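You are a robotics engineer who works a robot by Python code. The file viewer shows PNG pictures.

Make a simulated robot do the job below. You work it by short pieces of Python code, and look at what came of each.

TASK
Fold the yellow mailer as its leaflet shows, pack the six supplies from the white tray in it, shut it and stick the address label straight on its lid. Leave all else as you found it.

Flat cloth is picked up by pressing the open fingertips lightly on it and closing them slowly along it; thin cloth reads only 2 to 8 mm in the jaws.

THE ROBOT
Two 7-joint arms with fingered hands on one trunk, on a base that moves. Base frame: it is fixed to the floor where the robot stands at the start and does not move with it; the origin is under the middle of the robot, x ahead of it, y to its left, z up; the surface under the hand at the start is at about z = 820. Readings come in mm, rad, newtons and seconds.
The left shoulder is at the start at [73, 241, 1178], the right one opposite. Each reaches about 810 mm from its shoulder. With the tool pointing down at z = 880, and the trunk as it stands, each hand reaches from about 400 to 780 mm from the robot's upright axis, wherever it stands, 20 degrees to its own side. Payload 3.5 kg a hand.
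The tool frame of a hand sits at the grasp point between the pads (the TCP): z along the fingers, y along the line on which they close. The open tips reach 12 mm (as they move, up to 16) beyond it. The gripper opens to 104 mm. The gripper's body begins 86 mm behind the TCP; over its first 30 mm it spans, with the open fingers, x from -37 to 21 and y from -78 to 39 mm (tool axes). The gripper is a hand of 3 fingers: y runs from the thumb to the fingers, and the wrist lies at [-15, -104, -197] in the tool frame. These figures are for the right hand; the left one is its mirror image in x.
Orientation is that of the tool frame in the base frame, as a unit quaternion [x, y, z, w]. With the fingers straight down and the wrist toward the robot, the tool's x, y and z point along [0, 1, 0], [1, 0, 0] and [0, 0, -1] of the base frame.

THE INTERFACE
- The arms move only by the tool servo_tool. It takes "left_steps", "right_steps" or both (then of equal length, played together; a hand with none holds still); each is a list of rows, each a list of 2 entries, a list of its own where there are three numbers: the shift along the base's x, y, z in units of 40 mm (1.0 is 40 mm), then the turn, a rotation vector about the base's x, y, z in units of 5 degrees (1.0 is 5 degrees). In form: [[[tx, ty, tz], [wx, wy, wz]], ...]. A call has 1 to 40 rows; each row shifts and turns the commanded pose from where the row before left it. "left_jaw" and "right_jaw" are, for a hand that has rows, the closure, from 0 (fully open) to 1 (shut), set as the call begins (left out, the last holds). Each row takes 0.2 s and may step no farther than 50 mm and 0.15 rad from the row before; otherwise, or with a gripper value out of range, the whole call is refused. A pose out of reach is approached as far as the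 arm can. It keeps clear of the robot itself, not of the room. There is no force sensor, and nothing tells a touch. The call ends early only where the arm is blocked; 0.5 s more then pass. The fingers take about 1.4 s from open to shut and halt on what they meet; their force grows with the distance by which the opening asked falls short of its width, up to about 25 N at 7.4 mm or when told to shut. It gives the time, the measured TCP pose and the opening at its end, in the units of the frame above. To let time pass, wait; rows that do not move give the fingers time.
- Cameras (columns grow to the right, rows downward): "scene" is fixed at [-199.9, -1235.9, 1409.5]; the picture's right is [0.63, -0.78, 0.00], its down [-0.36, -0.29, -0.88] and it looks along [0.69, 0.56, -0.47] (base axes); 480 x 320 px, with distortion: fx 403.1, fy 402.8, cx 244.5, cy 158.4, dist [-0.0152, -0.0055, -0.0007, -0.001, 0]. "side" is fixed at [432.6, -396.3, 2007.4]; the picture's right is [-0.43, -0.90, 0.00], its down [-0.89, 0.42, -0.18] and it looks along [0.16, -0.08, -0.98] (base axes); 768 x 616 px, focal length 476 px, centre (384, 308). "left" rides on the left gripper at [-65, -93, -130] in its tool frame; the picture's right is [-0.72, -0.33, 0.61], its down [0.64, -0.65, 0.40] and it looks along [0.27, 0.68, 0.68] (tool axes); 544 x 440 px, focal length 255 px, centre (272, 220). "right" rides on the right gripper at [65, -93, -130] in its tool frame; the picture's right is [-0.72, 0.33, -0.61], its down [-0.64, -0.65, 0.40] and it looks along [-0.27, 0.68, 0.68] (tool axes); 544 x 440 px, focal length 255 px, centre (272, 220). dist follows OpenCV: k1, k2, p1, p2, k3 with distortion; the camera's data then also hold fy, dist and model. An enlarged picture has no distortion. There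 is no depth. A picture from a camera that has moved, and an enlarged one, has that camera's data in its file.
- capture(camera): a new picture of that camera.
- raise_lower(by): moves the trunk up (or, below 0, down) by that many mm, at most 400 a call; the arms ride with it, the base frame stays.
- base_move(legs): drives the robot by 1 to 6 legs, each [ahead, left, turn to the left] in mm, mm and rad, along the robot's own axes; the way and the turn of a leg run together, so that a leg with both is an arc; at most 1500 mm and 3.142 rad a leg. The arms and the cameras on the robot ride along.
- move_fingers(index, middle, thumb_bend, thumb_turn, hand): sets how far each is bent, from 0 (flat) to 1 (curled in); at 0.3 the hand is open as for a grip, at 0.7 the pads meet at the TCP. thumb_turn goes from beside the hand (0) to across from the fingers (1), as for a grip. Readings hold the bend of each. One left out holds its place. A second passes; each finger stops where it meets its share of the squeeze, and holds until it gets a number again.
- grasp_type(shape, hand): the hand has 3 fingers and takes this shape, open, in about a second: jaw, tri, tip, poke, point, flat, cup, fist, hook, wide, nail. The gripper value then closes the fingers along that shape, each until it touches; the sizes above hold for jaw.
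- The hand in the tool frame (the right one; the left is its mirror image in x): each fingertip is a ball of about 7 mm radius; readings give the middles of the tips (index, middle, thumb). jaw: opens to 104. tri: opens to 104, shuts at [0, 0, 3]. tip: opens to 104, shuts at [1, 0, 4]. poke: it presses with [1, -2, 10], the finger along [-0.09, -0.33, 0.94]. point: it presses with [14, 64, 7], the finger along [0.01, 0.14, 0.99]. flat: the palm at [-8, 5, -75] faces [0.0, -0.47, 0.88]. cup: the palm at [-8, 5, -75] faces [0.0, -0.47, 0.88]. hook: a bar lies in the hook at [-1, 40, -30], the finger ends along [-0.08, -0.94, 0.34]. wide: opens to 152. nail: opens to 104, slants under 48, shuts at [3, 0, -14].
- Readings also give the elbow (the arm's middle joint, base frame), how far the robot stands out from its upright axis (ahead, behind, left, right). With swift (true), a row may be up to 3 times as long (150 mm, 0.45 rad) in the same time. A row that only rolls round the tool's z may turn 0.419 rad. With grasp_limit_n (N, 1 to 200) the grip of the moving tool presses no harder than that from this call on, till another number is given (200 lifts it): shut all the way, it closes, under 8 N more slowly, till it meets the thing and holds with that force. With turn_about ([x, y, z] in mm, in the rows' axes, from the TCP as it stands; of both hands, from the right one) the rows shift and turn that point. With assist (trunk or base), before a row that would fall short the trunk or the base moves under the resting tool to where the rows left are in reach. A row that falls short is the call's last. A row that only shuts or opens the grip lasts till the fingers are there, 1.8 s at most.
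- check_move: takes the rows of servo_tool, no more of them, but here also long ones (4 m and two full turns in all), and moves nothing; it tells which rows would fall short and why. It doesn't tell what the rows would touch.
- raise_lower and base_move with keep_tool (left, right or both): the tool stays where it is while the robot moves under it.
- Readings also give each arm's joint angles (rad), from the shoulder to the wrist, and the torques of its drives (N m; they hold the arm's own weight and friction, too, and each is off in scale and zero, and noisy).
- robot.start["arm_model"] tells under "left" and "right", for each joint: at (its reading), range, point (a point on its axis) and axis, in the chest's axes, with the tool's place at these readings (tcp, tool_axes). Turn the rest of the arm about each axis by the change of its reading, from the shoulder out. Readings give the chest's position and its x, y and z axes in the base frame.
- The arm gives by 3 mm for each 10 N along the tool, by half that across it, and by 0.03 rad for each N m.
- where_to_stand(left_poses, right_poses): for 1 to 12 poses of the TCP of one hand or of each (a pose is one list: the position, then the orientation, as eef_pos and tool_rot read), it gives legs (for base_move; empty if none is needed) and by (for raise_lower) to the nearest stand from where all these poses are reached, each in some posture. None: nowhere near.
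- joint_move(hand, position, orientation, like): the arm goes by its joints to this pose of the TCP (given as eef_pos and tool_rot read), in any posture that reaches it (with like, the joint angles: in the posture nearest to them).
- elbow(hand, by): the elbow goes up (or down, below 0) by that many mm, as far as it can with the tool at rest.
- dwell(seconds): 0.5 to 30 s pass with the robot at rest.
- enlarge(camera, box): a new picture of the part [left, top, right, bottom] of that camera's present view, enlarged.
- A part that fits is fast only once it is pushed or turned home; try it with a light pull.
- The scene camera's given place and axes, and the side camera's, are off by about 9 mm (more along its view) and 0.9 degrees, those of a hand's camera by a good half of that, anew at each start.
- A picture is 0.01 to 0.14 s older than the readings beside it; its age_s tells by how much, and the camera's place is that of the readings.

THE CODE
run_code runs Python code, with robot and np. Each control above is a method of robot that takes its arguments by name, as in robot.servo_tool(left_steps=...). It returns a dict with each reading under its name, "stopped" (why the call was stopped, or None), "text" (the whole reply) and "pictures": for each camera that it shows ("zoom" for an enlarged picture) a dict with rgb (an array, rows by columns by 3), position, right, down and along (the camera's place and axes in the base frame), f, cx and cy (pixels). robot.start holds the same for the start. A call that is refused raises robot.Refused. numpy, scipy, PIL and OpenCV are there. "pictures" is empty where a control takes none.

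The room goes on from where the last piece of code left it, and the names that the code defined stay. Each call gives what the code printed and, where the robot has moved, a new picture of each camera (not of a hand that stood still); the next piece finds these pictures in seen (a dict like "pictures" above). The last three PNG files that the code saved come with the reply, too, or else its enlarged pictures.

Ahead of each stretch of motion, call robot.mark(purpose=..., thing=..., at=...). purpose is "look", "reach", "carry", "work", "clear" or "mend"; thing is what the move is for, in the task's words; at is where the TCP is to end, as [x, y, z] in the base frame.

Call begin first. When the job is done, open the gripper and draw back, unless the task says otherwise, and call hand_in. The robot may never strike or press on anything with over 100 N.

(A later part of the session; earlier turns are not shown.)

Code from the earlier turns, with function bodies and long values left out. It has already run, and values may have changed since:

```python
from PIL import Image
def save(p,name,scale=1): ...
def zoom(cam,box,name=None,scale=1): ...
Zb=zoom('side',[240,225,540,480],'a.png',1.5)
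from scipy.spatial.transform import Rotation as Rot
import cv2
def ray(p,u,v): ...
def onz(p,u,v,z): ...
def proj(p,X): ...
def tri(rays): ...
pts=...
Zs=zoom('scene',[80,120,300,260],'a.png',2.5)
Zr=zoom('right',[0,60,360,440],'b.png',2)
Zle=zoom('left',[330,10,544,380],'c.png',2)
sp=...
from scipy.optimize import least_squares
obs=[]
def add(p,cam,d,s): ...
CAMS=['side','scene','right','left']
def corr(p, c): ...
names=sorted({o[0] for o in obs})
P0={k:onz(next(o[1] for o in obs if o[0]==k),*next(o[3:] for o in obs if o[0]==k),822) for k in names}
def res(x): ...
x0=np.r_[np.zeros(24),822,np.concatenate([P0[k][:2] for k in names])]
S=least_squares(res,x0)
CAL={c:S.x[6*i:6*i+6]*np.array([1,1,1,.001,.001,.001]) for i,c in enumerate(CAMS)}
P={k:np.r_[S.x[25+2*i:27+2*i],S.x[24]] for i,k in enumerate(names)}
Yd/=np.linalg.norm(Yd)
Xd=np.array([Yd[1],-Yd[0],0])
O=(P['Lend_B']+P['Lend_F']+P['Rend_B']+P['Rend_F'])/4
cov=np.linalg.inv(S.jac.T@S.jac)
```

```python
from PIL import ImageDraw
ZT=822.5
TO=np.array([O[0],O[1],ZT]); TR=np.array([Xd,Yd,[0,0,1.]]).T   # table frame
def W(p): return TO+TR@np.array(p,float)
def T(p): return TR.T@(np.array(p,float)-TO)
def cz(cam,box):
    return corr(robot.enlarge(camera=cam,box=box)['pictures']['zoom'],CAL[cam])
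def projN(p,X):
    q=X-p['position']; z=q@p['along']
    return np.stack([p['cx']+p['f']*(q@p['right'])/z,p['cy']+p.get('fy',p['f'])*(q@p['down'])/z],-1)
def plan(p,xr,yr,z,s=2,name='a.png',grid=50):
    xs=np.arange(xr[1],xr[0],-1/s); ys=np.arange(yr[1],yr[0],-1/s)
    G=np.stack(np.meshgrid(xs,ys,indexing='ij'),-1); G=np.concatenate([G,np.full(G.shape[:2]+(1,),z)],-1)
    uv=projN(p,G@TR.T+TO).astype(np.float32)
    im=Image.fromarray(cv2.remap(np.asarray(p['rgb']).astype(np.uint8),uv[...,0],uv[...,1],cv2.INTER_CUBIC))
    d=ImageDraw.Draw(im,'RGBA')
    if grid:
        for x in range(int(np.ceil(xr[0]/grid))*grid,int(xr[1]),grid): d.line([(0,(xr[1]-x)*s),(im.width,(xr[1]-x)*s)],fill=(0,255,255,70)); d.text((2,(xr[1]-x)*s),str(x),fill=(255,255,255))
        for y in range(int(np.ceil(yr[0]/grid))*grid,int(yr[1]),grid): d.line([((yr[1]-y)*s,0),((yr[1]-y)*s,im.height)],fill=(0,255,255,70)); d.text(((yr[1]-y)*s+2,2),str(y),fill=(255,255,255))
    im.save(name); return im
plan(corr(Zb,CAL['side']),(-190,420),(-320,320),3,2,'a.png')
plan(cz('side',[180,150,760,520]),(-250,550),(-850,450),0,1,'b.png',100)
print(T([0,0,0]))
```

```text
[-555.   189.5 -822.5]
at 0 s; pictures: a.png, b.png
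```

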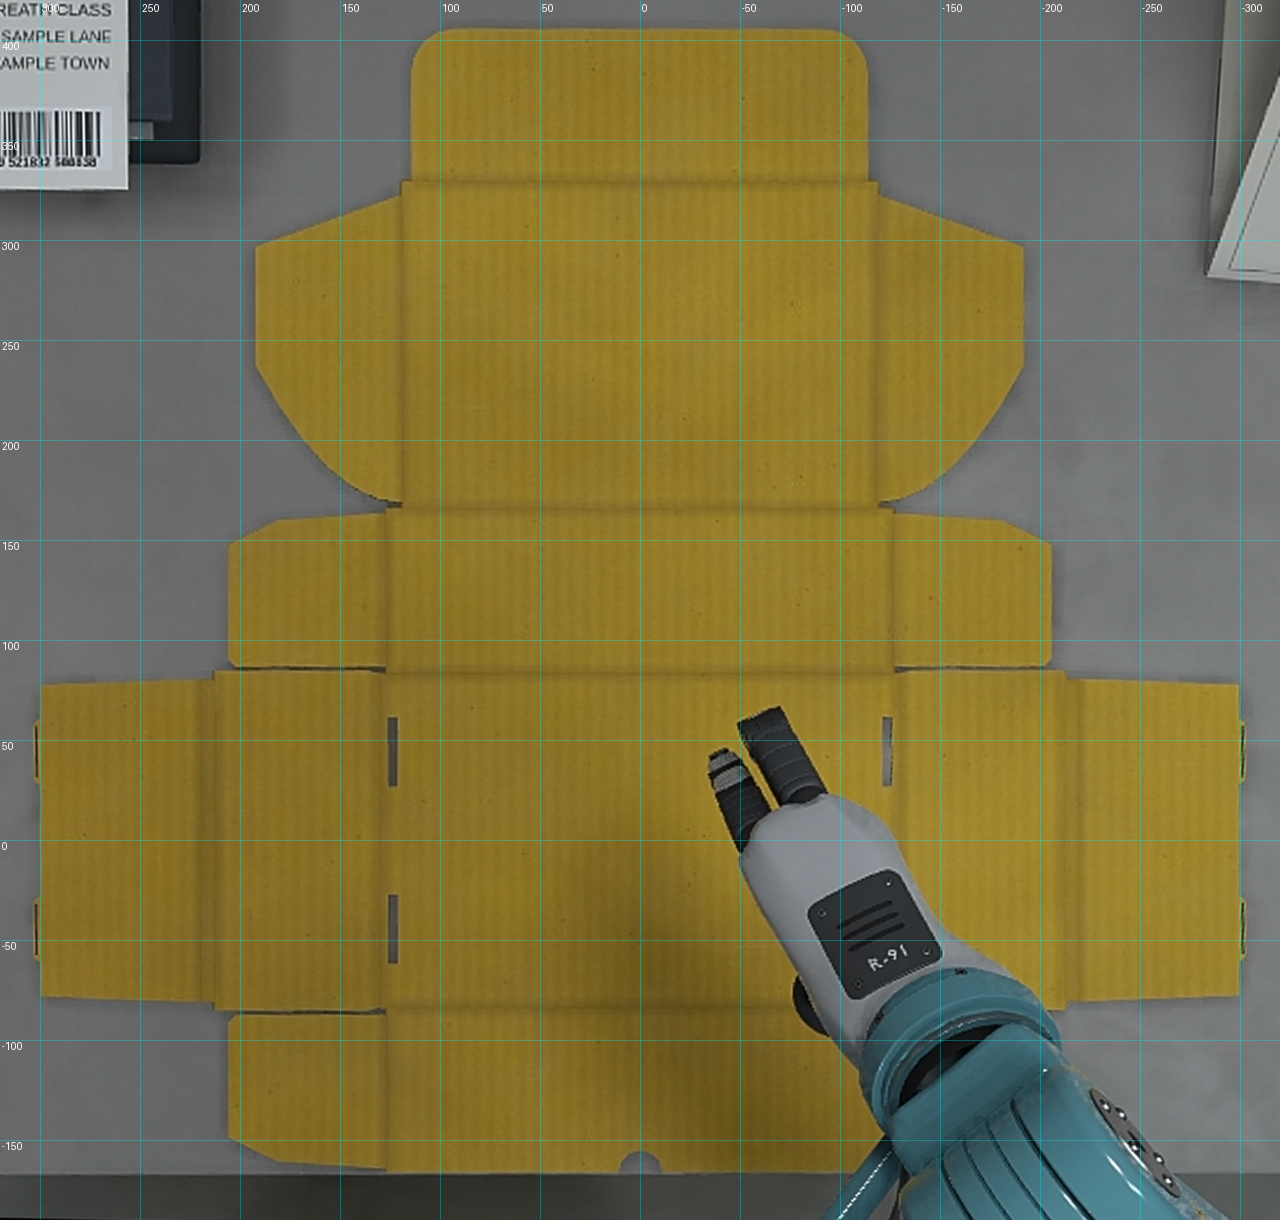

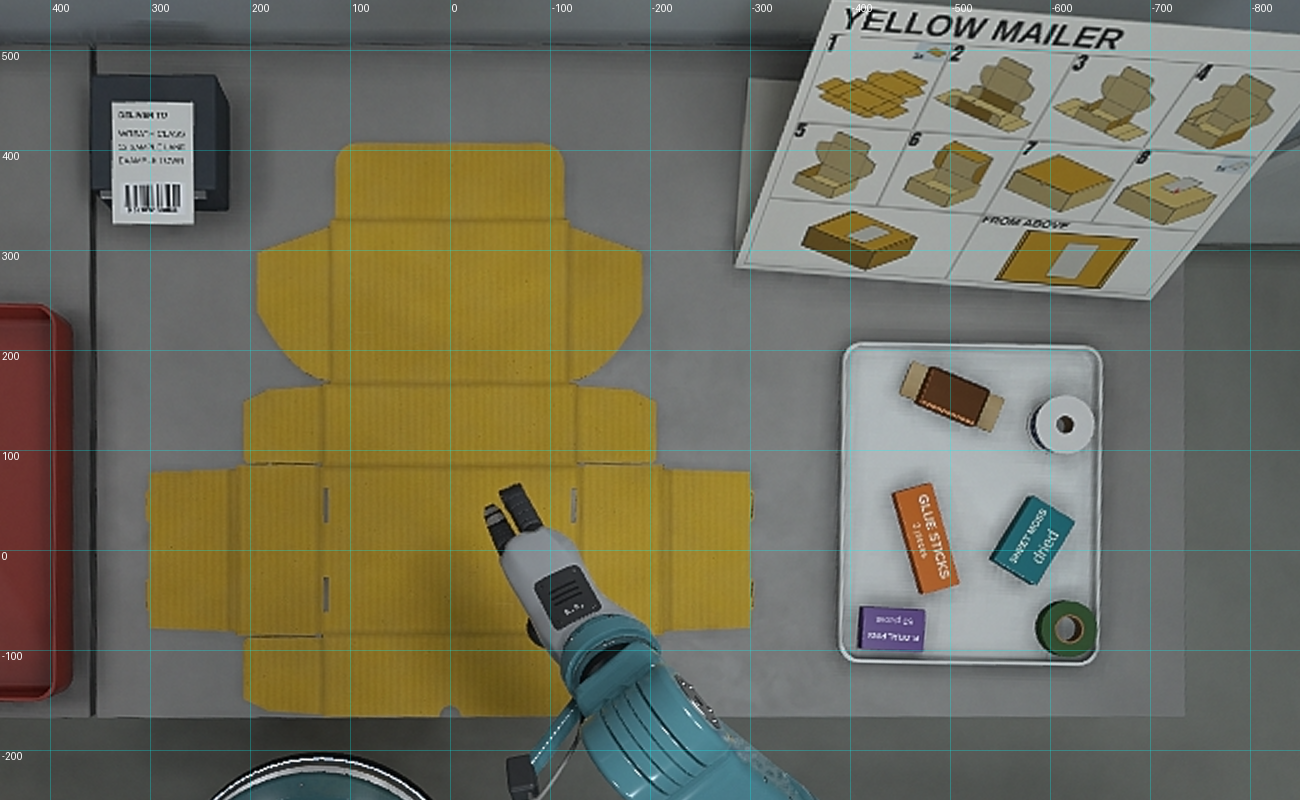

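```python
Hs=cz('scene',[20,0,200,120]); save(Hs,'a.png',2.5)
Hl=cz('side',[90,410,240,560]); save(Hl,'b.png',1.4)
Hr=cz('side',[380,355,560,530]); save(Hr,'c.png',1.4)
st=robot.start
for h in ['left','right']:
    R=Rot.from_quat(st[h+'_tool_rot']).as_matrix()
    for t in st[h+'_fingertips']:
        X=np.array(st[h+'_eef_pos'])+R@np.array(t)
        print(h,proj(Hs,X)*2.5,proj(Hl if h=='left' else Hr,X)*1.4)
```

```text
left [509.1 199.2] [562.7 115.9]
left [491.1 197.6] [507.2 138.9]
left [272.  232.9] [692.9 511.5]
right [914.2 594.8] [232.7 127.9]
right [944.7 605.6] [270.9 107. ]
right [668.7 676.6] [387.5 406.8]
at 0 s; pictures: a.png, b.png, c.png
```

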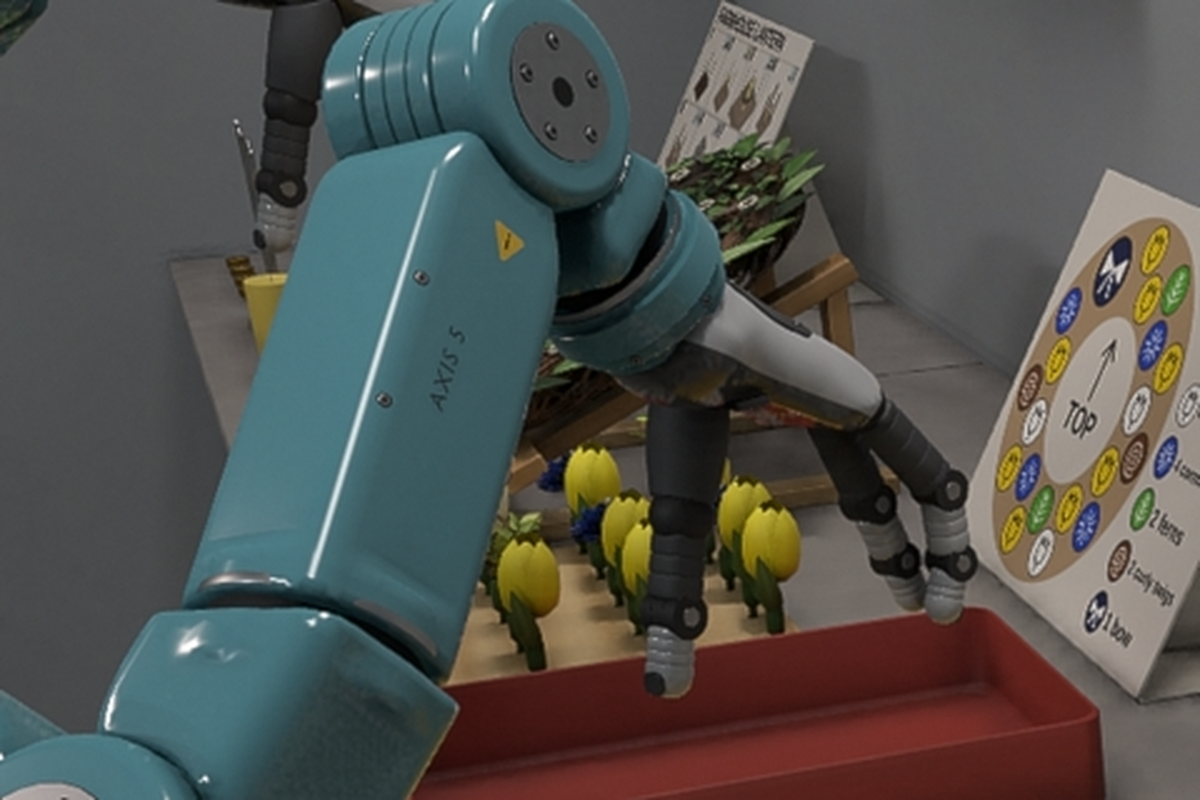

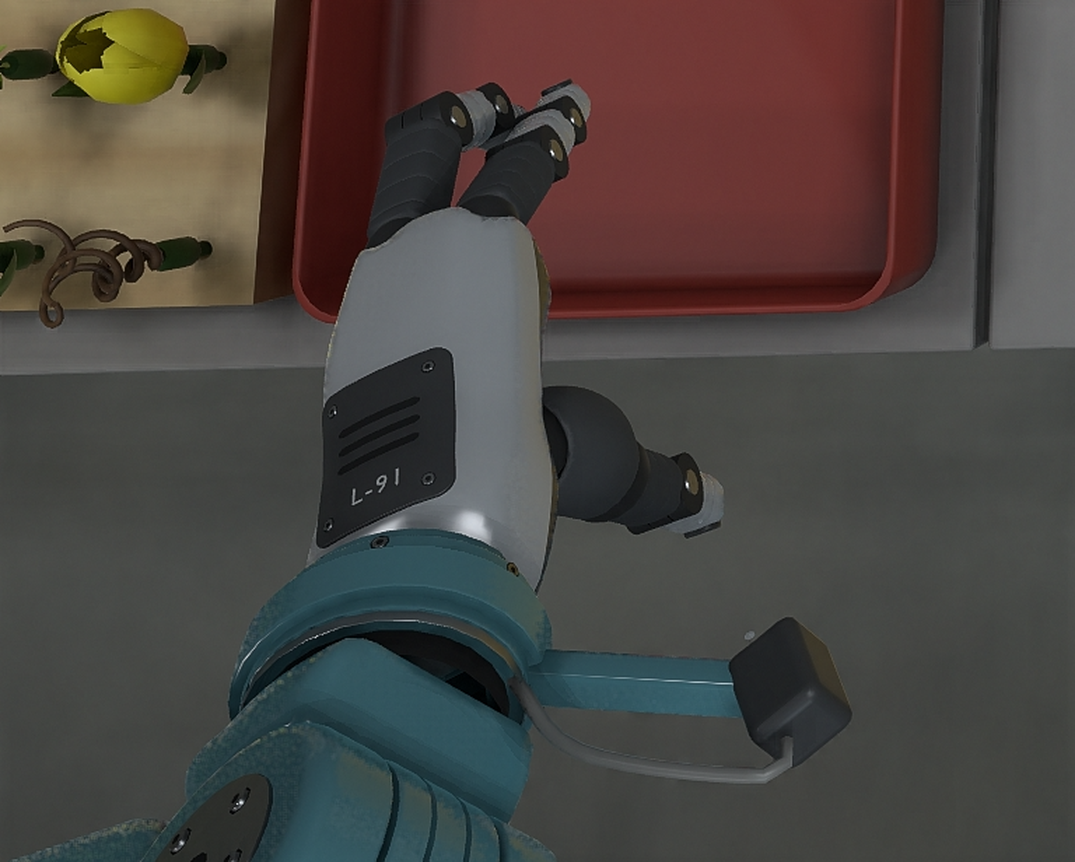

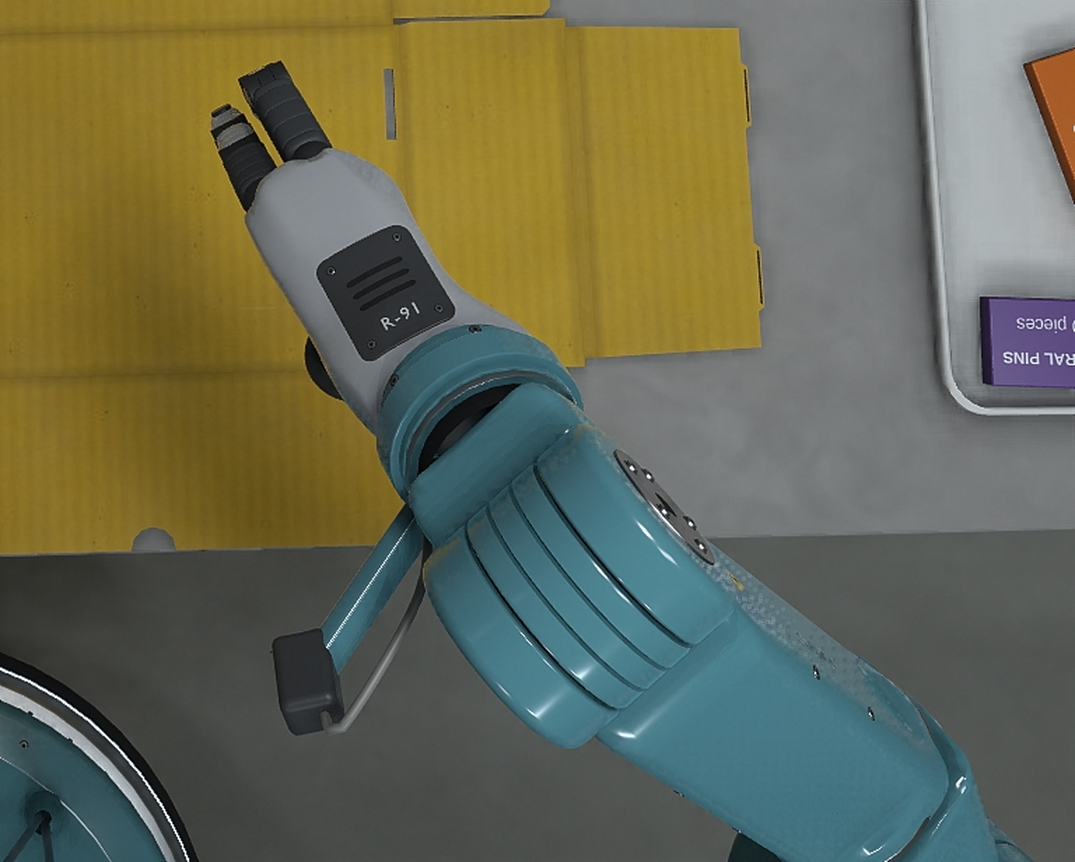

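```python
R=Rot.from_quat(st['right_tool_rot']).as_matrix(); p0=np.array(st['right_eef_pos'])
def toolpt(p,u,v,x):
    o,d=ray(p,u,v); o=R.T@(o-p0); d=R.T@d
    return o+d*(x-o[0])/d[0]
for k,(u,v,x) in {'mDIP':(950,563,-13),'mPIP':(940,492,-16),'mMCP':(868,412,-18),'iDIP':(896,561,8),'iPIP':(868,505,10),'iMCP':(825,420,12),'tIP':(675,617,0),'tMCP':(682,505,2),'tbase':(690,405,4),'flange':(640,295,-15)}.items(): print(k,toolpt(Hs,u/2.5,v/2.5,x))
AM=st['arm_model']
def chest(s):
    return np.array(s['chest position']),np.array(s['chest axes']).T
def fk(h,q):
    m=AM[h]; Rm=np.eye(3); t=np.zeros(3); P_=[];A_=[]
    for i in range(7):
        a=np.array(m['axis'][i]);a/=np.linalg.norm(a); p=np.array(m['point'][i])
        P_.append(Rm@p+t);A_.append(Rm@a)
        Ri=Rot.from_rotvec(a*(q[i]-m['at'][i])).as_matrix()
        t=t+Rm@(p-Ri@p); Rm=Rm@Ri
    U,_,Vt=np.linalg.svd(np.array(m['tool_axes']).T)
    return Rm@np.array(m['tcp'])+t,Rm@(U@Vt),np.array(P_),np.array(A_)
p,Rt,Pj,Aj=fk('right',AM['right']['at'])
print([Rt.T@(x-p) for x in Pj[4:]],Rt.T@Aj[6]*100)
print(np.linalg.norm(Pj[3]-Pj[1]),np.linalg.norm(Pj[5]-Pj[3]))
r=robot.check_move(right_steps=[[[0,0,-2],[0,0,0]]]);print(r)
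```

```text
mDIP [-13.   62.1 -12.5]
mPIP [-16.   58.3 -41.3]
mMCP [-18.   27.7 -77.6]
iDIP [  8.   53.2 -11.5]
iPIP [ 10.   44.7 -34.9]
iMCP [ 12.   31.2 -69.5]
tIP [  0.  -52.5 -18.3]
tMCP [  2.  -41.5 -55.7]
tbase [  4.  -31.  -88.3]
flange [ -15.   -57.  -132.4]
[array([ -80.6, -226.8,  -68.5]), array([ -15.1, -104.5, -197.3]), array([ -15.1,  -71.3, -153.3])] [-0.  60.2 79.9]
303.0278700053842 279.94429803087615
{'stopped': None, 'text': 'every row is in reach\nright fingertips at the last pose, as now bent (base frame): [[436.0, -444.0, 1020.0], [438.0, -461.0, 1019.0], [320.0, -450.0, 1021.0]]', 'every row is in reach': '', 'right fingertips at the last pose, as now bent (base frame)': [[436.0, -444.0, 1020.0], [438.0, -461.0, 1019.0], [320.0, -450.0, 1021.0]], 'pictures': {}}
at 0 s; pictures: scene, side
```

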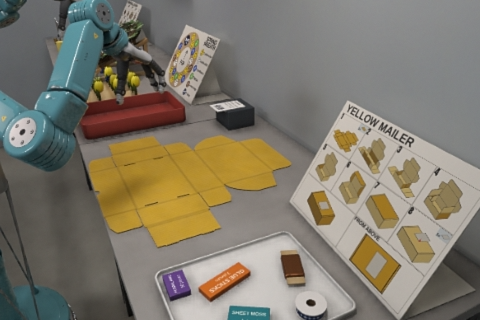

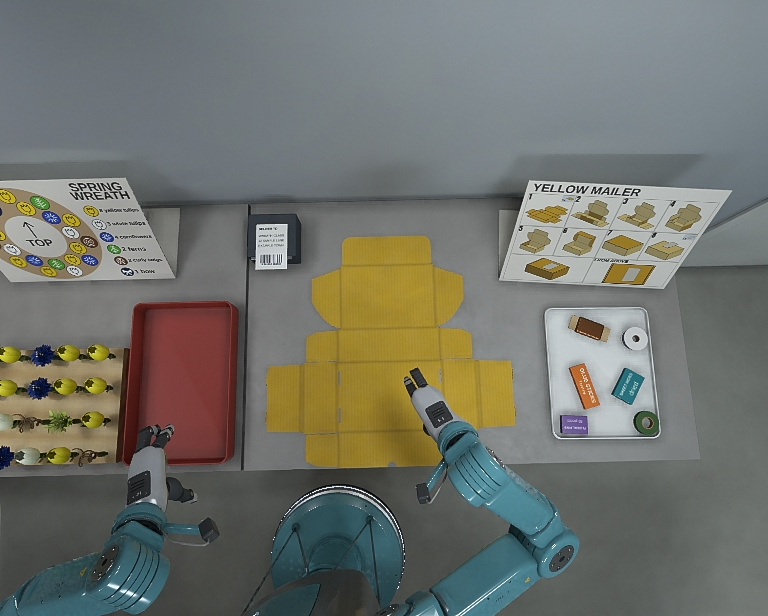

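```python
R0=np.array([[0,1,0],[1,0,0],[0,0,-1.]]).T
def rx(a): return Rot.from_euler('x',a,degrees=True).as_matrix()
def ry(a): return Rot.from_euler('y',a,degrees=True).as_matrix()
def rz(a): return Rot.from_euler('z',a,degrees=True).as_matrix()
def ori(yaw=0,pitch=0,roll=0):
    # table frame. pitch>0: tool z swings toward tool y (wrist lower); roll>0: tool z swings to the hand's left
    return rz(yaw)@rx(roll)@ry(-pitch)@R0
def ik(h,p,Rt,q0,it=60):
    q=np.array(q0,float); lo,hi=np.array(AM[h]['range']).T
    for _ in range(it):
        pp,RR,Pj,Aj=fk(h,q)
        e=np.r_[(p-pp)/300,Rot.from_matrix(Rt@RR.T).as_rotvec()]
        if np.linalg.norm(e)<1e-3: break
        J=np.r_[np.cross(Aj,pp-Pj).T/300,Aj.T]
        dq=J.T@np.linalg.solve(J@J.T+1e-3*np.eye(6),e)
        dq*=min(1,.4/np.abs(dq).max()); q=np.clip(q+dq,lo,hi)
    return q,np.linalg.norm(e),Pj
def stand(x,y,hd,dz=0):
    Rc=rz(hd)@ry(8.52); return np.array([x,y,357.6+dz])+rz(hd)@[52,0,0],Rc
def test(h,poses,S):
    c,Rc=S; q=np.array([.3,.6,.5,1.5,0,0,0]) if h=='right' else np.array([.3,.6,-.5,1.5,0,0,0])
    q=np.array(AM[h]['at'])
    for n,(p,Rt) in poses.items():
        q2,e,Pj=ik(h,Rc.T@(p-c),Rc.T@Rt,q,150)
        w=Rc@Pj[5]+c
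        print(' ',n,'err %.3f'%e,'q',np.round(q2,1),'elbow',Rc@Pj[3]+c,'reach %.0f'%np.linalg.norm(Pj[5]-Pj[1])); 
        if e<.01:q=q2
def tp(tip,Rt,off): return (np.array(tip,float)+[-125,0,0]-Rt@np.array(off,float),Rt)
FT=[-5,106,-19]
PR={'under':tp((135,-112,9),ori(92,13),FT),'back90':tp((95,-108,60),ori(98,5),FT),'backover':tp((60,-105,58),ori(90,0),FT),
'front0':tp((-140,-30,-12),ori(62,25),FT),'front1':tp((-60,-20,58),ori(45,0),FT),
'earB0':tp((100,-190,45),ori(92,0),FT),'earB1':tp((20,-95,45),ori(80,0),FT),'earF0':tp((-100,-190,45),ori(45,0),FT),'earF1':tp((-20,-95,45),ori(80,0),FT),
'side0':tp((-60,-190,-12),ori(45,20),FT),'roll':tp((0,-120,40),ori(90,0),[0,0,0])}
PL={'drag0':tp((51,0,10),ori(-90,0,20),[0,0,3]),'drag1':tp((-74,0,10),ori(-90,0,20),[0,0,3]),'hold':tp((20,0,10),ori(-90,0,45),[0,0,3]),'hold2':tp((20,0,10),ori(-90,0,10),[0,0,3])}
print(ori(-90,0,45)[:,2]*100)
for S_ in [(-560,0,0,0),(-560,0,0,-80),(-560,-80,12,0)]:
    print(S_); test('right',PR,stand(*S_)); test('left',PL,stand(*S_))
```

```text
[ 70.7   0.  -70.7]
(-560, 0, 0, 0)
  under err 0.000 q [ 1.1  0.4 -0.7  0.6  1.7 -1.5 -1.7] elbow [-241.1 -336.3  207.8] reach 573
  back90 err 0.000 q [ 1.1  0.6 -0.7  1.1  1.6 -1.6 -1.4] elbow [-263.4 -382.8  209.6] reach 525
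  backover err 0.000 q [ 0.9  0.7 -0.7  1.5  1.5 -1.4 -1. ] elbow [-308.6 -427.6  197.9] reach 455
  front0 err 0.000 q [-0.3  0.9 -0.6  2.2  1.  -0.3 -0.7] elbow [-547.8 -469.   164.7] reach 314
  front1 err 0.138 q [ 0.   0.3 -0.5  2.5  0.3 -1.7 -0. ] elbow [-497.3 -313.7   60.7] reach 235
  earB0 err 0.001 q [ 1.1  0.7 -0.8  1.1  1.7 -1.5 -1.4] elbow [-286.2 -427.4  227.8] reach 523
  earB1 err 0.000 q [ 0.8  0.9 -0.8  1.9  1.5 -1.2 -0.7] elbow [-355.6 -471.4  209.9] reach 385
  earF0 err 0.201 q [ 0.4  1.8 -1.1  2.5  0.3 -0.4  0.8] elbow [-482.1 -541.2  391.9] reach 235
  earF1 err 0.000 q [ 0.7  1.  -0.8  2.1  1.5 -1.1 -0.7] elbow [-381.2 -489.6  219.4] reach 349
  side0 err 0.000 q [-0.4  1.3 -0.5  2.1  1.6  0.1 -0.8] elbow [-506.7 -530.6  269.2] reach 331
  roll err 0.000 q [ 1.   0.7 -1.   1.8  1.5 -1.2 -0.7] elbow [-301.7 -425.6  203.7] reach 396
  drag0 err 0.000 q [ 1.4  0.5 -1.6  1.8  1.1 -0.7 -0.3] elbow [-228.2  360.5  255.7] reach 413
  drag1 err 0.000 q [ 1.2  0.6 -1.7  2.2  0.6 -0.9  0.1] elbow [-253.6  383.3  226.8] reach 311
  hold err 0.000 q [ 1.1  0.6 -1.7  2.1  0.1 -0.8  0.1] elbow [-263.5  379.4  206.4] reach 345
  hold2 err 0.000 q [ 1.5  0.5 -1.8  1.8  1.3 -0.6 -0.3] elbow [-215.4  356.2  291.7] reach 414
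(-560, 0, 0, -80)
  under err 0.000 q [ 1.1  0.5 -0.7  0.9  1.7 -1.5 -1.5] elbow [-251.1 -369.3  136.8] reach 548
  back90 err 0.000 q [ 1.2  0.6 -0.7  1.2  1.6 -1.7 -1.2] elbow [-254.1 -392.1  156.1] reach 510
  backover err 0.001 q [ 1.   0.7 -0.7  1.6  1.6 -1.6 -0.9] elbow [-292.5 -431.9  144.7] reach 441
  front0 err 0.000 q [-0.4  1.  -0.5  2.5  0.7 -0.4 -0.3] elbow [-549.9 -487.4  110.2] reach 241
  front1 err 0.289 q [ 0.4  0.4 -0.6  2.5  0.6 -2.   0.3] elbow [-382.4 -332.2    5.9] reach 235
  earB0 err 0.000 q [ 1.2  0.8 -0.7  1.2  1.7 -1.6 -1.3] elbow [-280.6 -436.4  173. ] reach 509
  earB1 err 0.000 q [ 0.9  1.  -0.7  2.   1.6 -1.3 -0.6] elbow [-341.2 -475.4  152. ] reach 366
  earF0 err 0.506 q [ 0.5  2.1 -1.   2.5  1.  -0.3  0.4] elbow [-527.  -506.5  414.6] reach 235
  earF1 err 0.000 q [ 0.8  1.1 -0.7  2.2  1.6 -1.3 -0.5] elbow [-367.5 -493.8  160.2] reach 327
  side0 err 0.000 q [ 1.4  1.7 -2.2  2.4  2.1  0.1 -1.2] elbow [-504.1 -542.8  260.8] reach 269
  roll err 0.001 q [ 2.3  0.6 -2.6  1.9  2.9 -0.5 -1.4] elbow [-259.6 -385.9  410.3] reach 380
  drag0 err 0.000 q [ 1.4  0.5 -1.4  1.9  1.2 -0.9 -0.3] elbow [-225.   366.9  193.9] reach 391
  drag1 err 0.000 q [ 1.3  0.6 -1.5  2.3  0.8 -1.1  0.1] elbow [-238.9  382.7  177.7] reach 281
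  hold err 0.000 q [ 1.3  0.6 -1.6  2.2  0.4 -1.   0. ] elbow [-246.4  384.1  162. ] reach 308
  hold2 err 0.000 q [ 1.5  0.5 -1.5  1.9  1.4 -0.9 -0.3] elbow [-218.9  367.9  219.8] reach 393
(-560, -80, 12, 0)
  under err 0.000 q [ 0.8  0.6 -0.5  1.1  1.7 -1.3 -1.4] elbow [-239.9 -429.2  166.8] reach 520
  back90 err 0.000 q [ 0.8  0.8 -0.6  1.5  1.6 -1.4 -1.2] elbow [-237.1 -455.6  191.4] reach 472
  backover err 0.000 q [ 0.7  0.9 -0.6  1.8  1.5 -1.3 -0.8] elbow [-267.8 -492.6  195.6] reach 403
  front0 err 0.000 q [-0.5  0.6 -0.5  2.3  0.4 -0.3 -0.3] elbow [-529.4 -493.7  139.2] reach 301
  front1 err 0.169 q [-0.1  0.  -0.6  2.5 -0.1 -1.7 -0.1] elbow [-496.6 -310.9   57.2] reach 235
  earB0 err 0.000 q [ 0.8  1.  -0.7  1.5  1.7 -1.3 -1.2] elbow [-264.1 -512.1  227.7] reach 463
  earB1 err 0.000 q [ 0.6  1.1 -0.8  2.1  1.3 -1.  -0.4] elbow [-294.3 -531.8  224. ] reach 335
  earF0 err 0.660 q [ 0.   1.9 -1.   2.5 -0.3 -0.8  1.4] elbow [-357.1 -586.1  412.4] reach 235
  earF1 err 0.000 q [ 0.6  1.2 -0.8  2.3  1.3 -1.  -0.3] elbow [-310.6 -546.8  234.7] reach 299
  side0 err 0.000 q [-0.8  1.  -0.2  2.3 -0.5 -0.2  1. ] elbow [-505.7 -569.   231. ] reach 293
  roll err 0.000 q [ 0.9  0.8 -1.   2.   1.3 -1.1 -0.4] elbow [-237.7 -471.7  207.6] reach 358
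  drag0 err 0.000 q [ 1.4  0.4 -1.6  1.6  1.4 -0.7 -0.7] elbow [-295.3  321.8  259.7] reach 443
  drag1 err 0.000 q [ 1.3  0.6 -1.7  2.1  0.9 -0.7 -0.2] elbow [-335.   367.8  250.9] reach 331
  hold err 0.000 q [ 1.2  0.6 -1.6  2.   0.4 -0.6 -0.2] elbow [-345.2  356.4  215.9] reach 366
  hold2 err 0.000 q [ 1.6  0.4 -1.9  1.6  1.7 -0.6 -0.8] elbow [-278.9  316.7  307.6] reach 444
at 0 s; pictures: none, as the robot has not moved
```

```python
last=dict(robot.start)
def upd(r):
    global last
    for k,v in r.items():
        if k!='pictures': last[k]=v
    if r.get('stopped'): print('STOPPED',r['stopped'])
    return r
def pose(h,s=None):
    s=s or last
    return T(s[h+'_eef_pos']),TR.T@Rot.from_quat(s[h+'_tool_rot']).as_matrix()
def tips(h,s=None):
    s=s or last; p,R_=pose(h,s); return np.array([p+R_@np.array(t) for t in s[h+'_fingertips']])
HD=np.arctan2(Xd[1],Xd[0])
def base_leg(x,y,hd=0):
    bx,by,bh=last['robot x, y, heading']; g=W([x,y,0])
    d=rz(-np.degrees(bh))[:2,:2]@(g[:2]-[bx,by]); th=HD+np.radians(hd)-bh
    V=np.eye(2) if abs(th)<1e-4 else np.array([[np.sin(th),-(1-np.cos(th))],[1-np.cos(th),np.sin(th)]])/th
    a=np.linalg.solve(V,d); return [float(a[0]),float(a[1]),float(th)]
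def where():
    bx,by,bh=last['robot x, y, heading']; print('base',T([bx,by,0])[:2],'hd %.1f'%np.degrees(bh-HD),'chest',T(last['chest position']))
def mark(purpose,thing,p): robot.mark(purpose=purpose,thing=thing,at=[float(v) for v in W(p)])
mark('reach','yellow mailer',[-65,-40,375])
leg=base_leg(-545,0);print(leg)
r=upd(robot.base_move(legs=[leg])); print(r['text']); where(); print(pose('left')[0],pose('right')[0])
```

```text
[-31.90643784279898, -189.43896685969102, -0.4244837794170321]
time_s: 2.0
left_eef_pos: [347.6, -415.5, 1198.0]
left_tool_rot: [0.842, 0.539, 0.001, 0.001]
left_width: 103.5
left_shape: jaw
left_bend: [0.3, 0.3, 0.3, 0.97]
left_fingertips: [[-6.4, 57.9, 2.9], [10.9, 59.1, 4.1], [0.0, -59.2, 2.1]]
left_joint angles: [1.927, 0.005, -1.063, 1.539, 1.066, -2.011, 1.306]
left_joint torques: [8.89, 0.97, 3.17, -0.08, -0.69, 0.07, 0.04]
left_elbow: [350.3, -135.0, 1253.3]
right_eef_pos: [83.8, -745.3, 1102.3]
right_tool_rot: [0.843, 0.539, 0.0, 0.0]
right_width: 103.4
right_shape: jaw
right_bend: [0.3, 0.3, 0.3, 0.97]
right_fingertips: [[5.9, 58.5, 2.8], [-10.8, 59.2, 4.0], [-0.2, -58.9, 1.9]]
right_joint angles: [0.017, 1.272, 0.846, 2.159, 1.419, -1.726, 0.358]
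right_joint torques: [3.03, 12.72, 3.84, 0.03, -0.13, 0.54, 0.08]
right_elbow: [-220.9, -699.6, 1107.1]
trunk travel left (down, up): [-275.0, 479.0]
robot x, y, heading: [-71.4, -178.6, -0.435]
stands out: [556.0, 240.0, 304.0, 602.0]
chest position: [-22.8, -199.2, 1181.0]
chest axes: [[0.8974, -0.4157, -0.1482], [0.4204, 0.9073, 0.0004], [0.1343, -0.0627, 0.989]]
base [-545.7   -2.6] hd -0.4 chest [-493.    -1.1  358.5]
[-66.2 -44.  375.5] [-169.1 -453.6  279.8]
at 2 s; pictures: scene, right, left, side
```

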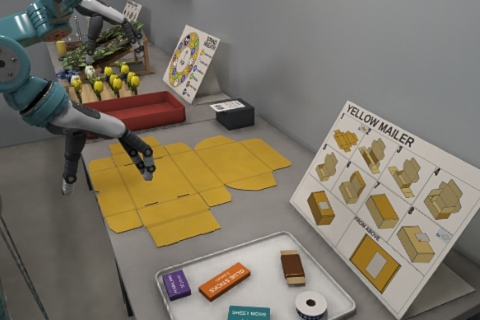

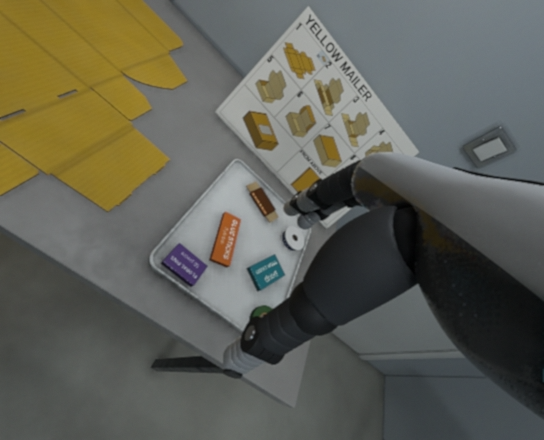

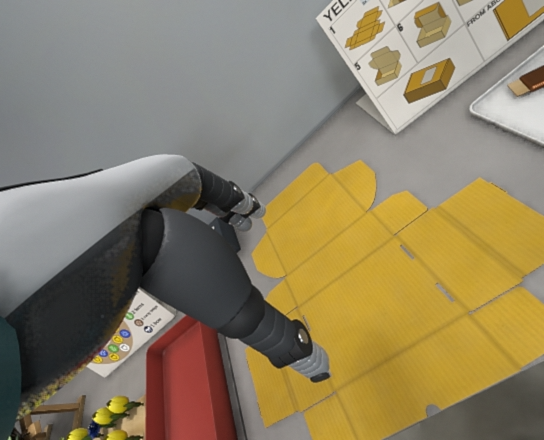

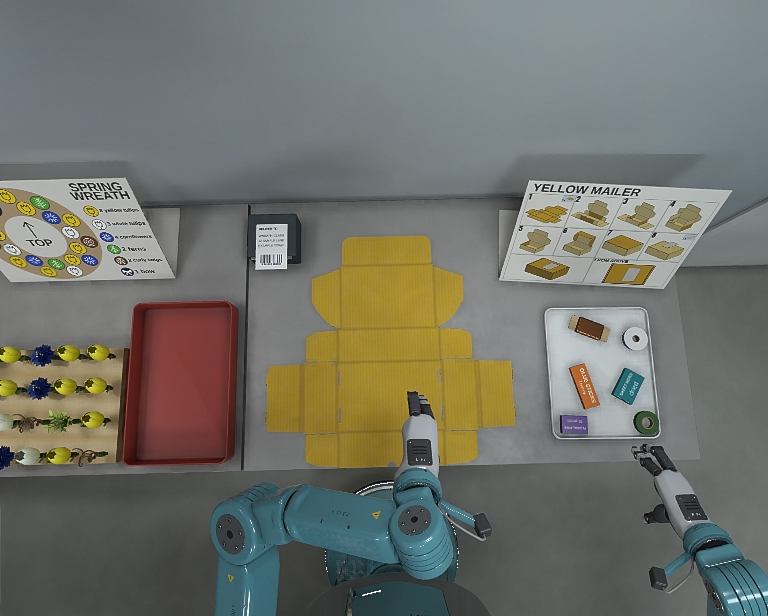

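```python
from scipy.spatial.transform import Slerp
CMD={h:pose(h) for h in ['left','right']}
def interp(a,wps):
    # wps: (p,R[,mm per row[,deg per row]]) -> list of poses
    out=[];p0,R0_=a
    for w in wps:
        p1,R1=np.array(w[0],float),w[1]; v=w[2] if len(w)>2 else 35; om=w[3] if len(w)>3 else 7.5
        rv=Rot.from_matrix(R1@R0_.T).as_rotvec()
        n=max(1,int(np.ceil(max(np.linalg.norm(p1-p0)/v,np.degrees(np.linalg.norm(rv))/om)-1e-6)))
        for i in range(1,n+1): out.append((p0+(p1-p0)*i/n,Rot.from_rotvec(rv*i/n).as_matrix()@R0_))
        p0,R0_=p1,R1
    return out
def rows(a,ps):
    out=[];p0,Ra=a
    for p,Rb in ps:
        out.append([[float(x) for x in TR@(p-p0)/40],[float(x) for x in np.degrees(TR@Rot.from_matrix(Rb@Ra.T).as_rotvec())/5]]);p0,Ra=p,Rb
    return out
def stretch(a,ps,n):
    if len(ps)==n: return ps
    al=[a]+ps; t=np.linspace(0,len(ps),n+1)[1:]
    sl=Slerp(np.arange(len(al)),Rot.from_matrix([x[1] for x in al])); PP=np.array([x[0] for x in al])
    return [(np.array([np.interp(s,np.arange(len(al)),PP[:,j]) for j in range(3)]),sl(s).as_matrix()) for s in t]
def build(left,right,pad=False):
    d={h:interp(CMD[h],w) for h,w in (('left',left),('right',right)) if w}
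    n=max(len(v) for v in d.values())
    return {h:(v+[v[-1]]*(n-len(v)) if pad else stretch(CMD[h],v,n)) for h,v in d.items()},n
def chk(left=None,right=None,pad=False):
    d,n=build(left,right,pad)
    if n>40: d={h:stretch(CMD[h],v,40) for h,v in d.items()}
    r=robot.check_move(**{h+'_steps':rows(CMD[h],v) for h,v in d.items()}); print(n,'rows:',r['text'].split('\n')[0] if 'every row' in r['text'] else r['text']); return 'every row' in r['text']
def rep(hs=('left','right')):
    for h in hs:
        p,R_=pose(h); print(h,'tcp',p,'err',p-CMD[h][0],'rot',np.degrees(Rot.from_matrix(R_@CMD[h][1].T).as_rotvec()),'w',last[h+'_width'],'elbow',T(last[h+'_elbow']),'\n   tips',tips(h).round(1).tolist(),'q',last[h+'_joint angles'])
def go(left=None,right=None,pad=False,quiet=False,**kw):
    d,n=build(left,right,pad)
    for i in range(0,n,40):
        a={h+'_steps':rows(CMD[h],v[i:i+40]) for h,v in d.items()}
        r=upd(robot.servo_tool(**a,**kw))
        for h,v in d.items(): CMD[h]=v[i:i+40][-1]
        if r.get('stopped'):
            print(r['text'][:400])
            for h in d: CMD[h]=pose(h)
            break
    if not quiet: rep(list(d))
    return r
mark('reach','mailer back wall',[10,-250,70])
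r=upd(robot.grasp_type(shape='flat',hand='right')); print(last['right_fingertips'],last['right_bend'])
Hs=cz('scene',[20,70,200,220]); save(Hs,'a.png',2.5)
Hr=cz('side',[600,420,760,600]); save(Hr,'b.png',1.4)
```

```text
[[10.9, 92.1, -18.6], [-10.8, 103.7, -16.3], [49.0, 52.0, -46.3]] [0.03, 0.02, 0.32, 0.08]
at 3 s; pictures: scene, right, side, a.png, b.png
```

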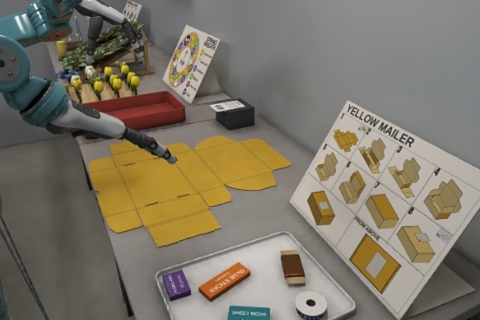

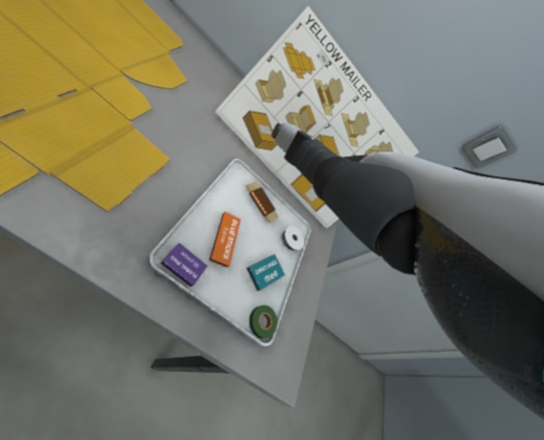

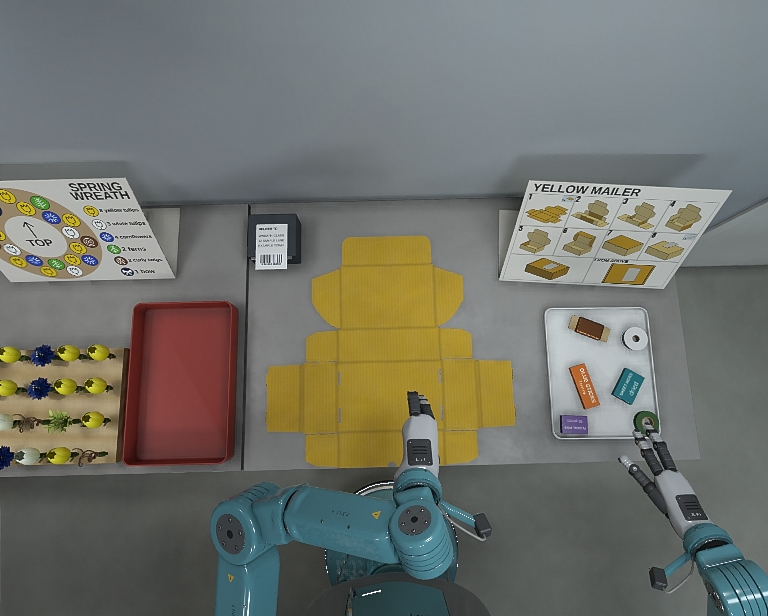

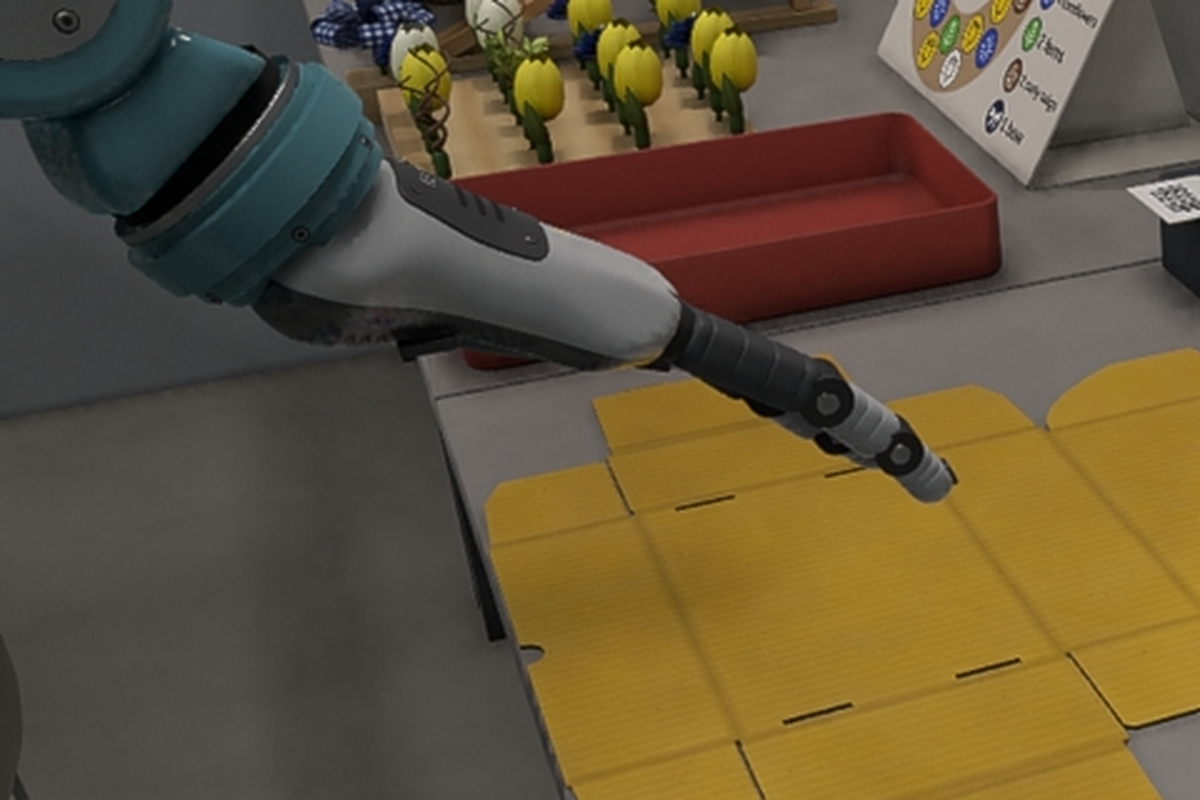

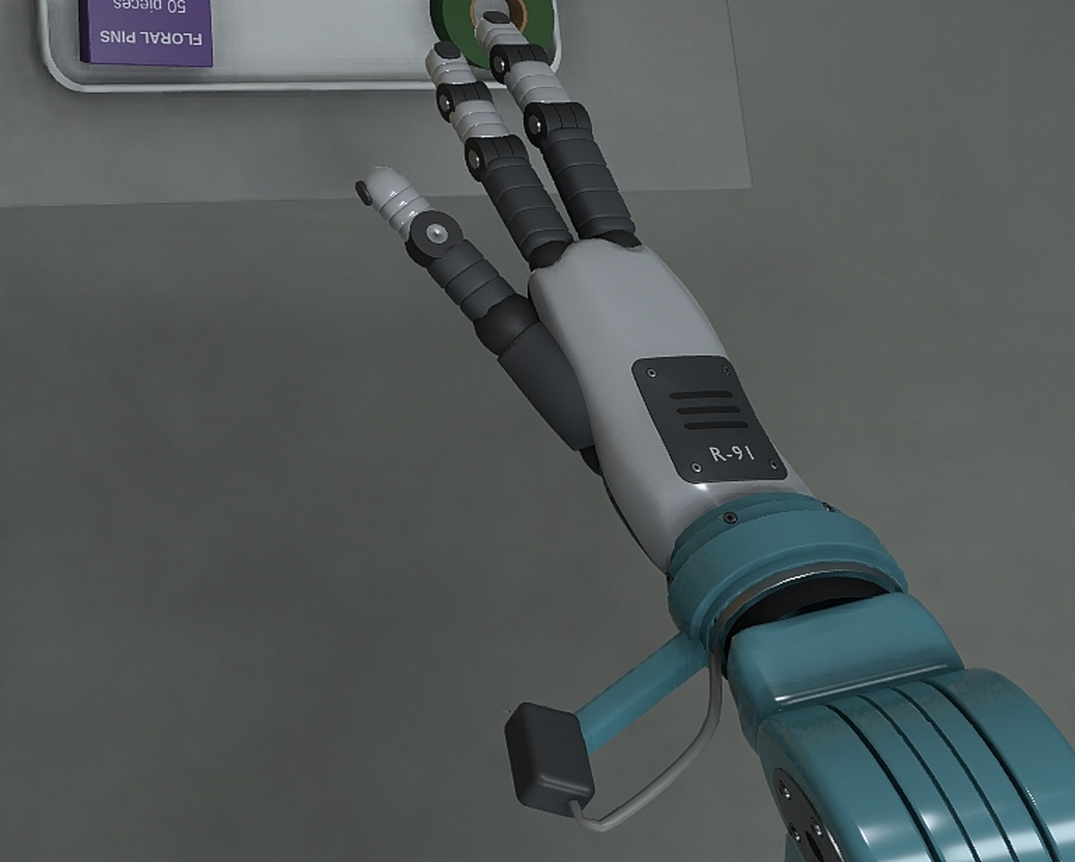

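```python
upd(robot.move_fingers(index=0,middle=0,thumb_bend=0.52,thumb_turn=0.1,hand='right')); print(last['right_fingertips'],last['right_bend'])
FT=np.array(last['right_fingertips'][1])
LI,LM,LT=[np.array(t) for t in last['left_fingertips']]
LC=(LI+LT)/2
def hold_ori(h,roll,I,Th):
    # thumb-index line level and along Y
    R_=ori(-90,0,roll) if h=='left' else ori(90,0,-roll)
    d=R_@(I-Th); d/=np.linalg.norm(d); t=np.array([0,-1. if h=='left' else 1.,0])
    ax=np.cross(d,t); return Rot.from_rotvec(ax).as_matrix()@R_
def at(p,R_,off,*a): return (np.array(p,float)-R_@off,R_)+a
RL20=hold_ori('left',20,LI,LT)
L1=[at([-72,0,70],RL20,LC),at([-72,0,24],RL20,LC,20)]
R1=[at([0,-240,85],ori(72,8),FT)]
if chk(L1,R1):
    mark('reach','mailer base',L1[-1][0]); go(L1,R1)
```

```text
[[12.6, 98.6, -27.3], [-10.2, 105.3, -18.7], [74.6, 24.9, -47.0]] [0.0, 0.0, 0.83, 0.17]
15 rows: every row is in reach
left tcp [-71.1  -0.5  25.8] err [-1.3 -0.  -1.7] rot [ 0.1  0.1 -0.2] w 103.6 elbow [-213.2  366.1  268.9] 
   tips [[-73.4, -58.7, 22.3], [-56.7, -59.0, 27.0], [-73.1, 58.6, 22.4]] q [1.396, 0.536, -1.656, 1.848, 0.974, -0.703, -0.143]
right tcp [ -41.3 -333.3   53.1] err [-0.2  0.2  1.3] rot [-0.3 -0.3 -0. ] w 125.6 elbow [-346.9 -466.3  198.1] 
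   tips [[-24.5, -239.9, 93.4], [-0.4, -239.6, 86.0], [-139.6, -317.7, 114.6]] q [0.705, 0.866, -0.346, 1.419, 1.641, -1.426, -1.143]
at 8 s; pictures: scene, right, left, side
```

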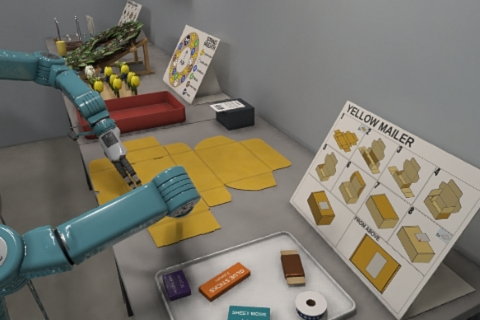

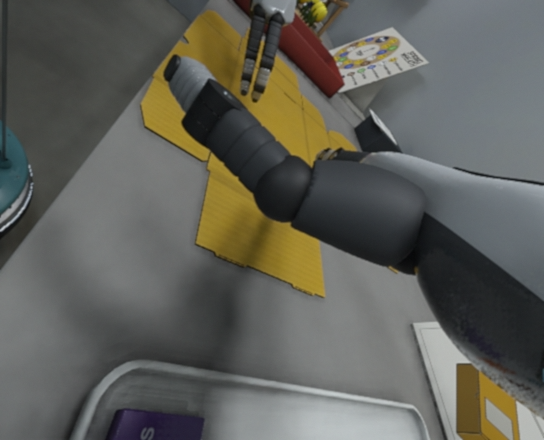

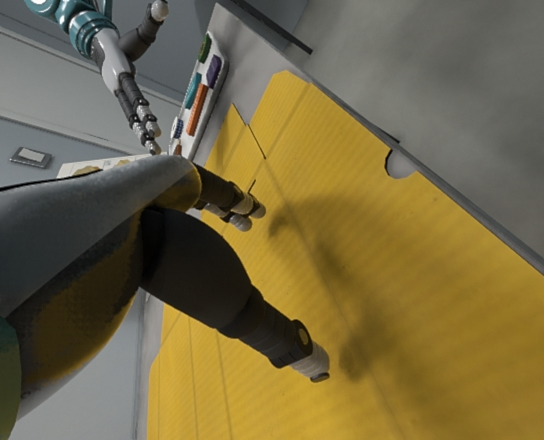

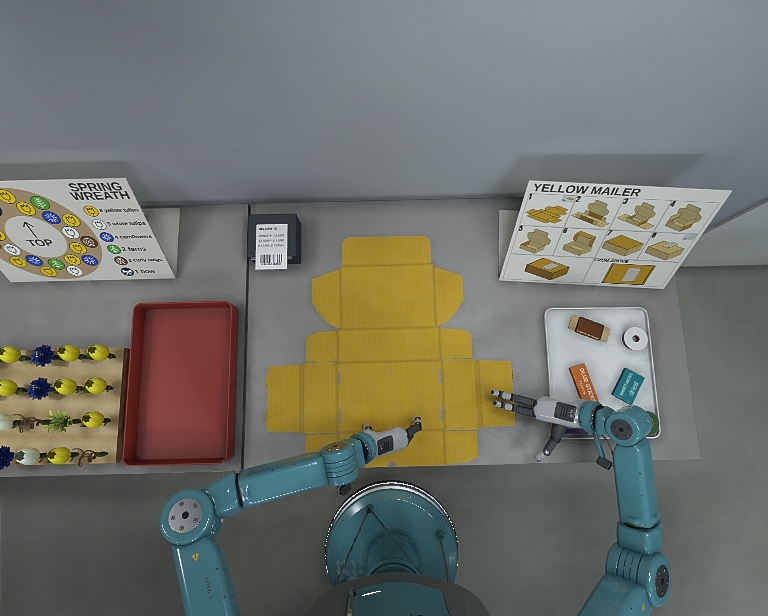

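```python
print(last['right_fingertips'],last['right_bend'])
def cap(cam): return corr(robot.capture(camera=cam)['pictures'][cam],CAL[cam])
BOX={'o':np.zeros(3),'R':np.eye(3)}
def B(p): return BOX['o']+BOX['R']@np.array(p,float)
def draw(p,lines,name,s=2,pts=()):
    im=Image.fromarray(np.asarray(p['rgb']).astype(np.uint8)); im=im.resize((int(im.width*s),int(im.height*s)),Image.LANCZOS); d=ImageDraw.Draw(im)
    for L in lines:
        L=np.array([W(x) for x in L]); 
        for a,b in zip(L[:-1],L[1:]):
            S_=a+(b-a)*np.linspace(0,1,12)[:,None]; S_=S_[(S_-p['position'])@p['along']>20]
            if len(S_)>1: d.line([tuple(x) for x in projN(p,S_)*s],fill=(255,0,0),width=1)
    for x in pts:
        u,v=proj(p,W(x))*s; d.ellipse([u-3,v-3,u+3,v+3],outline=(0,255,255))
    im.save(name)
def flat_lines():
    L=[[(-84,-126,3),(-84,126,3),(84,126,3),(84,-126,3)],[(-165.5,-126,3),(-165.5,126,3)],[(-85,-130,3),(-85,-212,3),(-78,-299.5,3),(78,-299.5,3),(85,-212,3),(85,-130,3)],[(-87,-205.5,3),(-149,-205.5,3),(-160,-182,3),(-164,-126,3)],[(-157,-6,3),(-155.5,0,3),(-157,6,3)]]
    return [[B(x) for x in l] for l in L]
pl=cap('left'); draw(pl,flat_lines(),'a.png',2,tips('left'))
pr=cap('right'); draw(pr,flat_lines(),'b.png',2,list(tips('left'))+list(tips('right')))
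```

```text
[[12.6, 98.6, -27.3], [-10.2, 105.3, -18.7], [97.9, -7.0, -63.7]] [0.0, 0.0, 0.39, 0.18]
at 8 s; pictures: a.png, b.png
```

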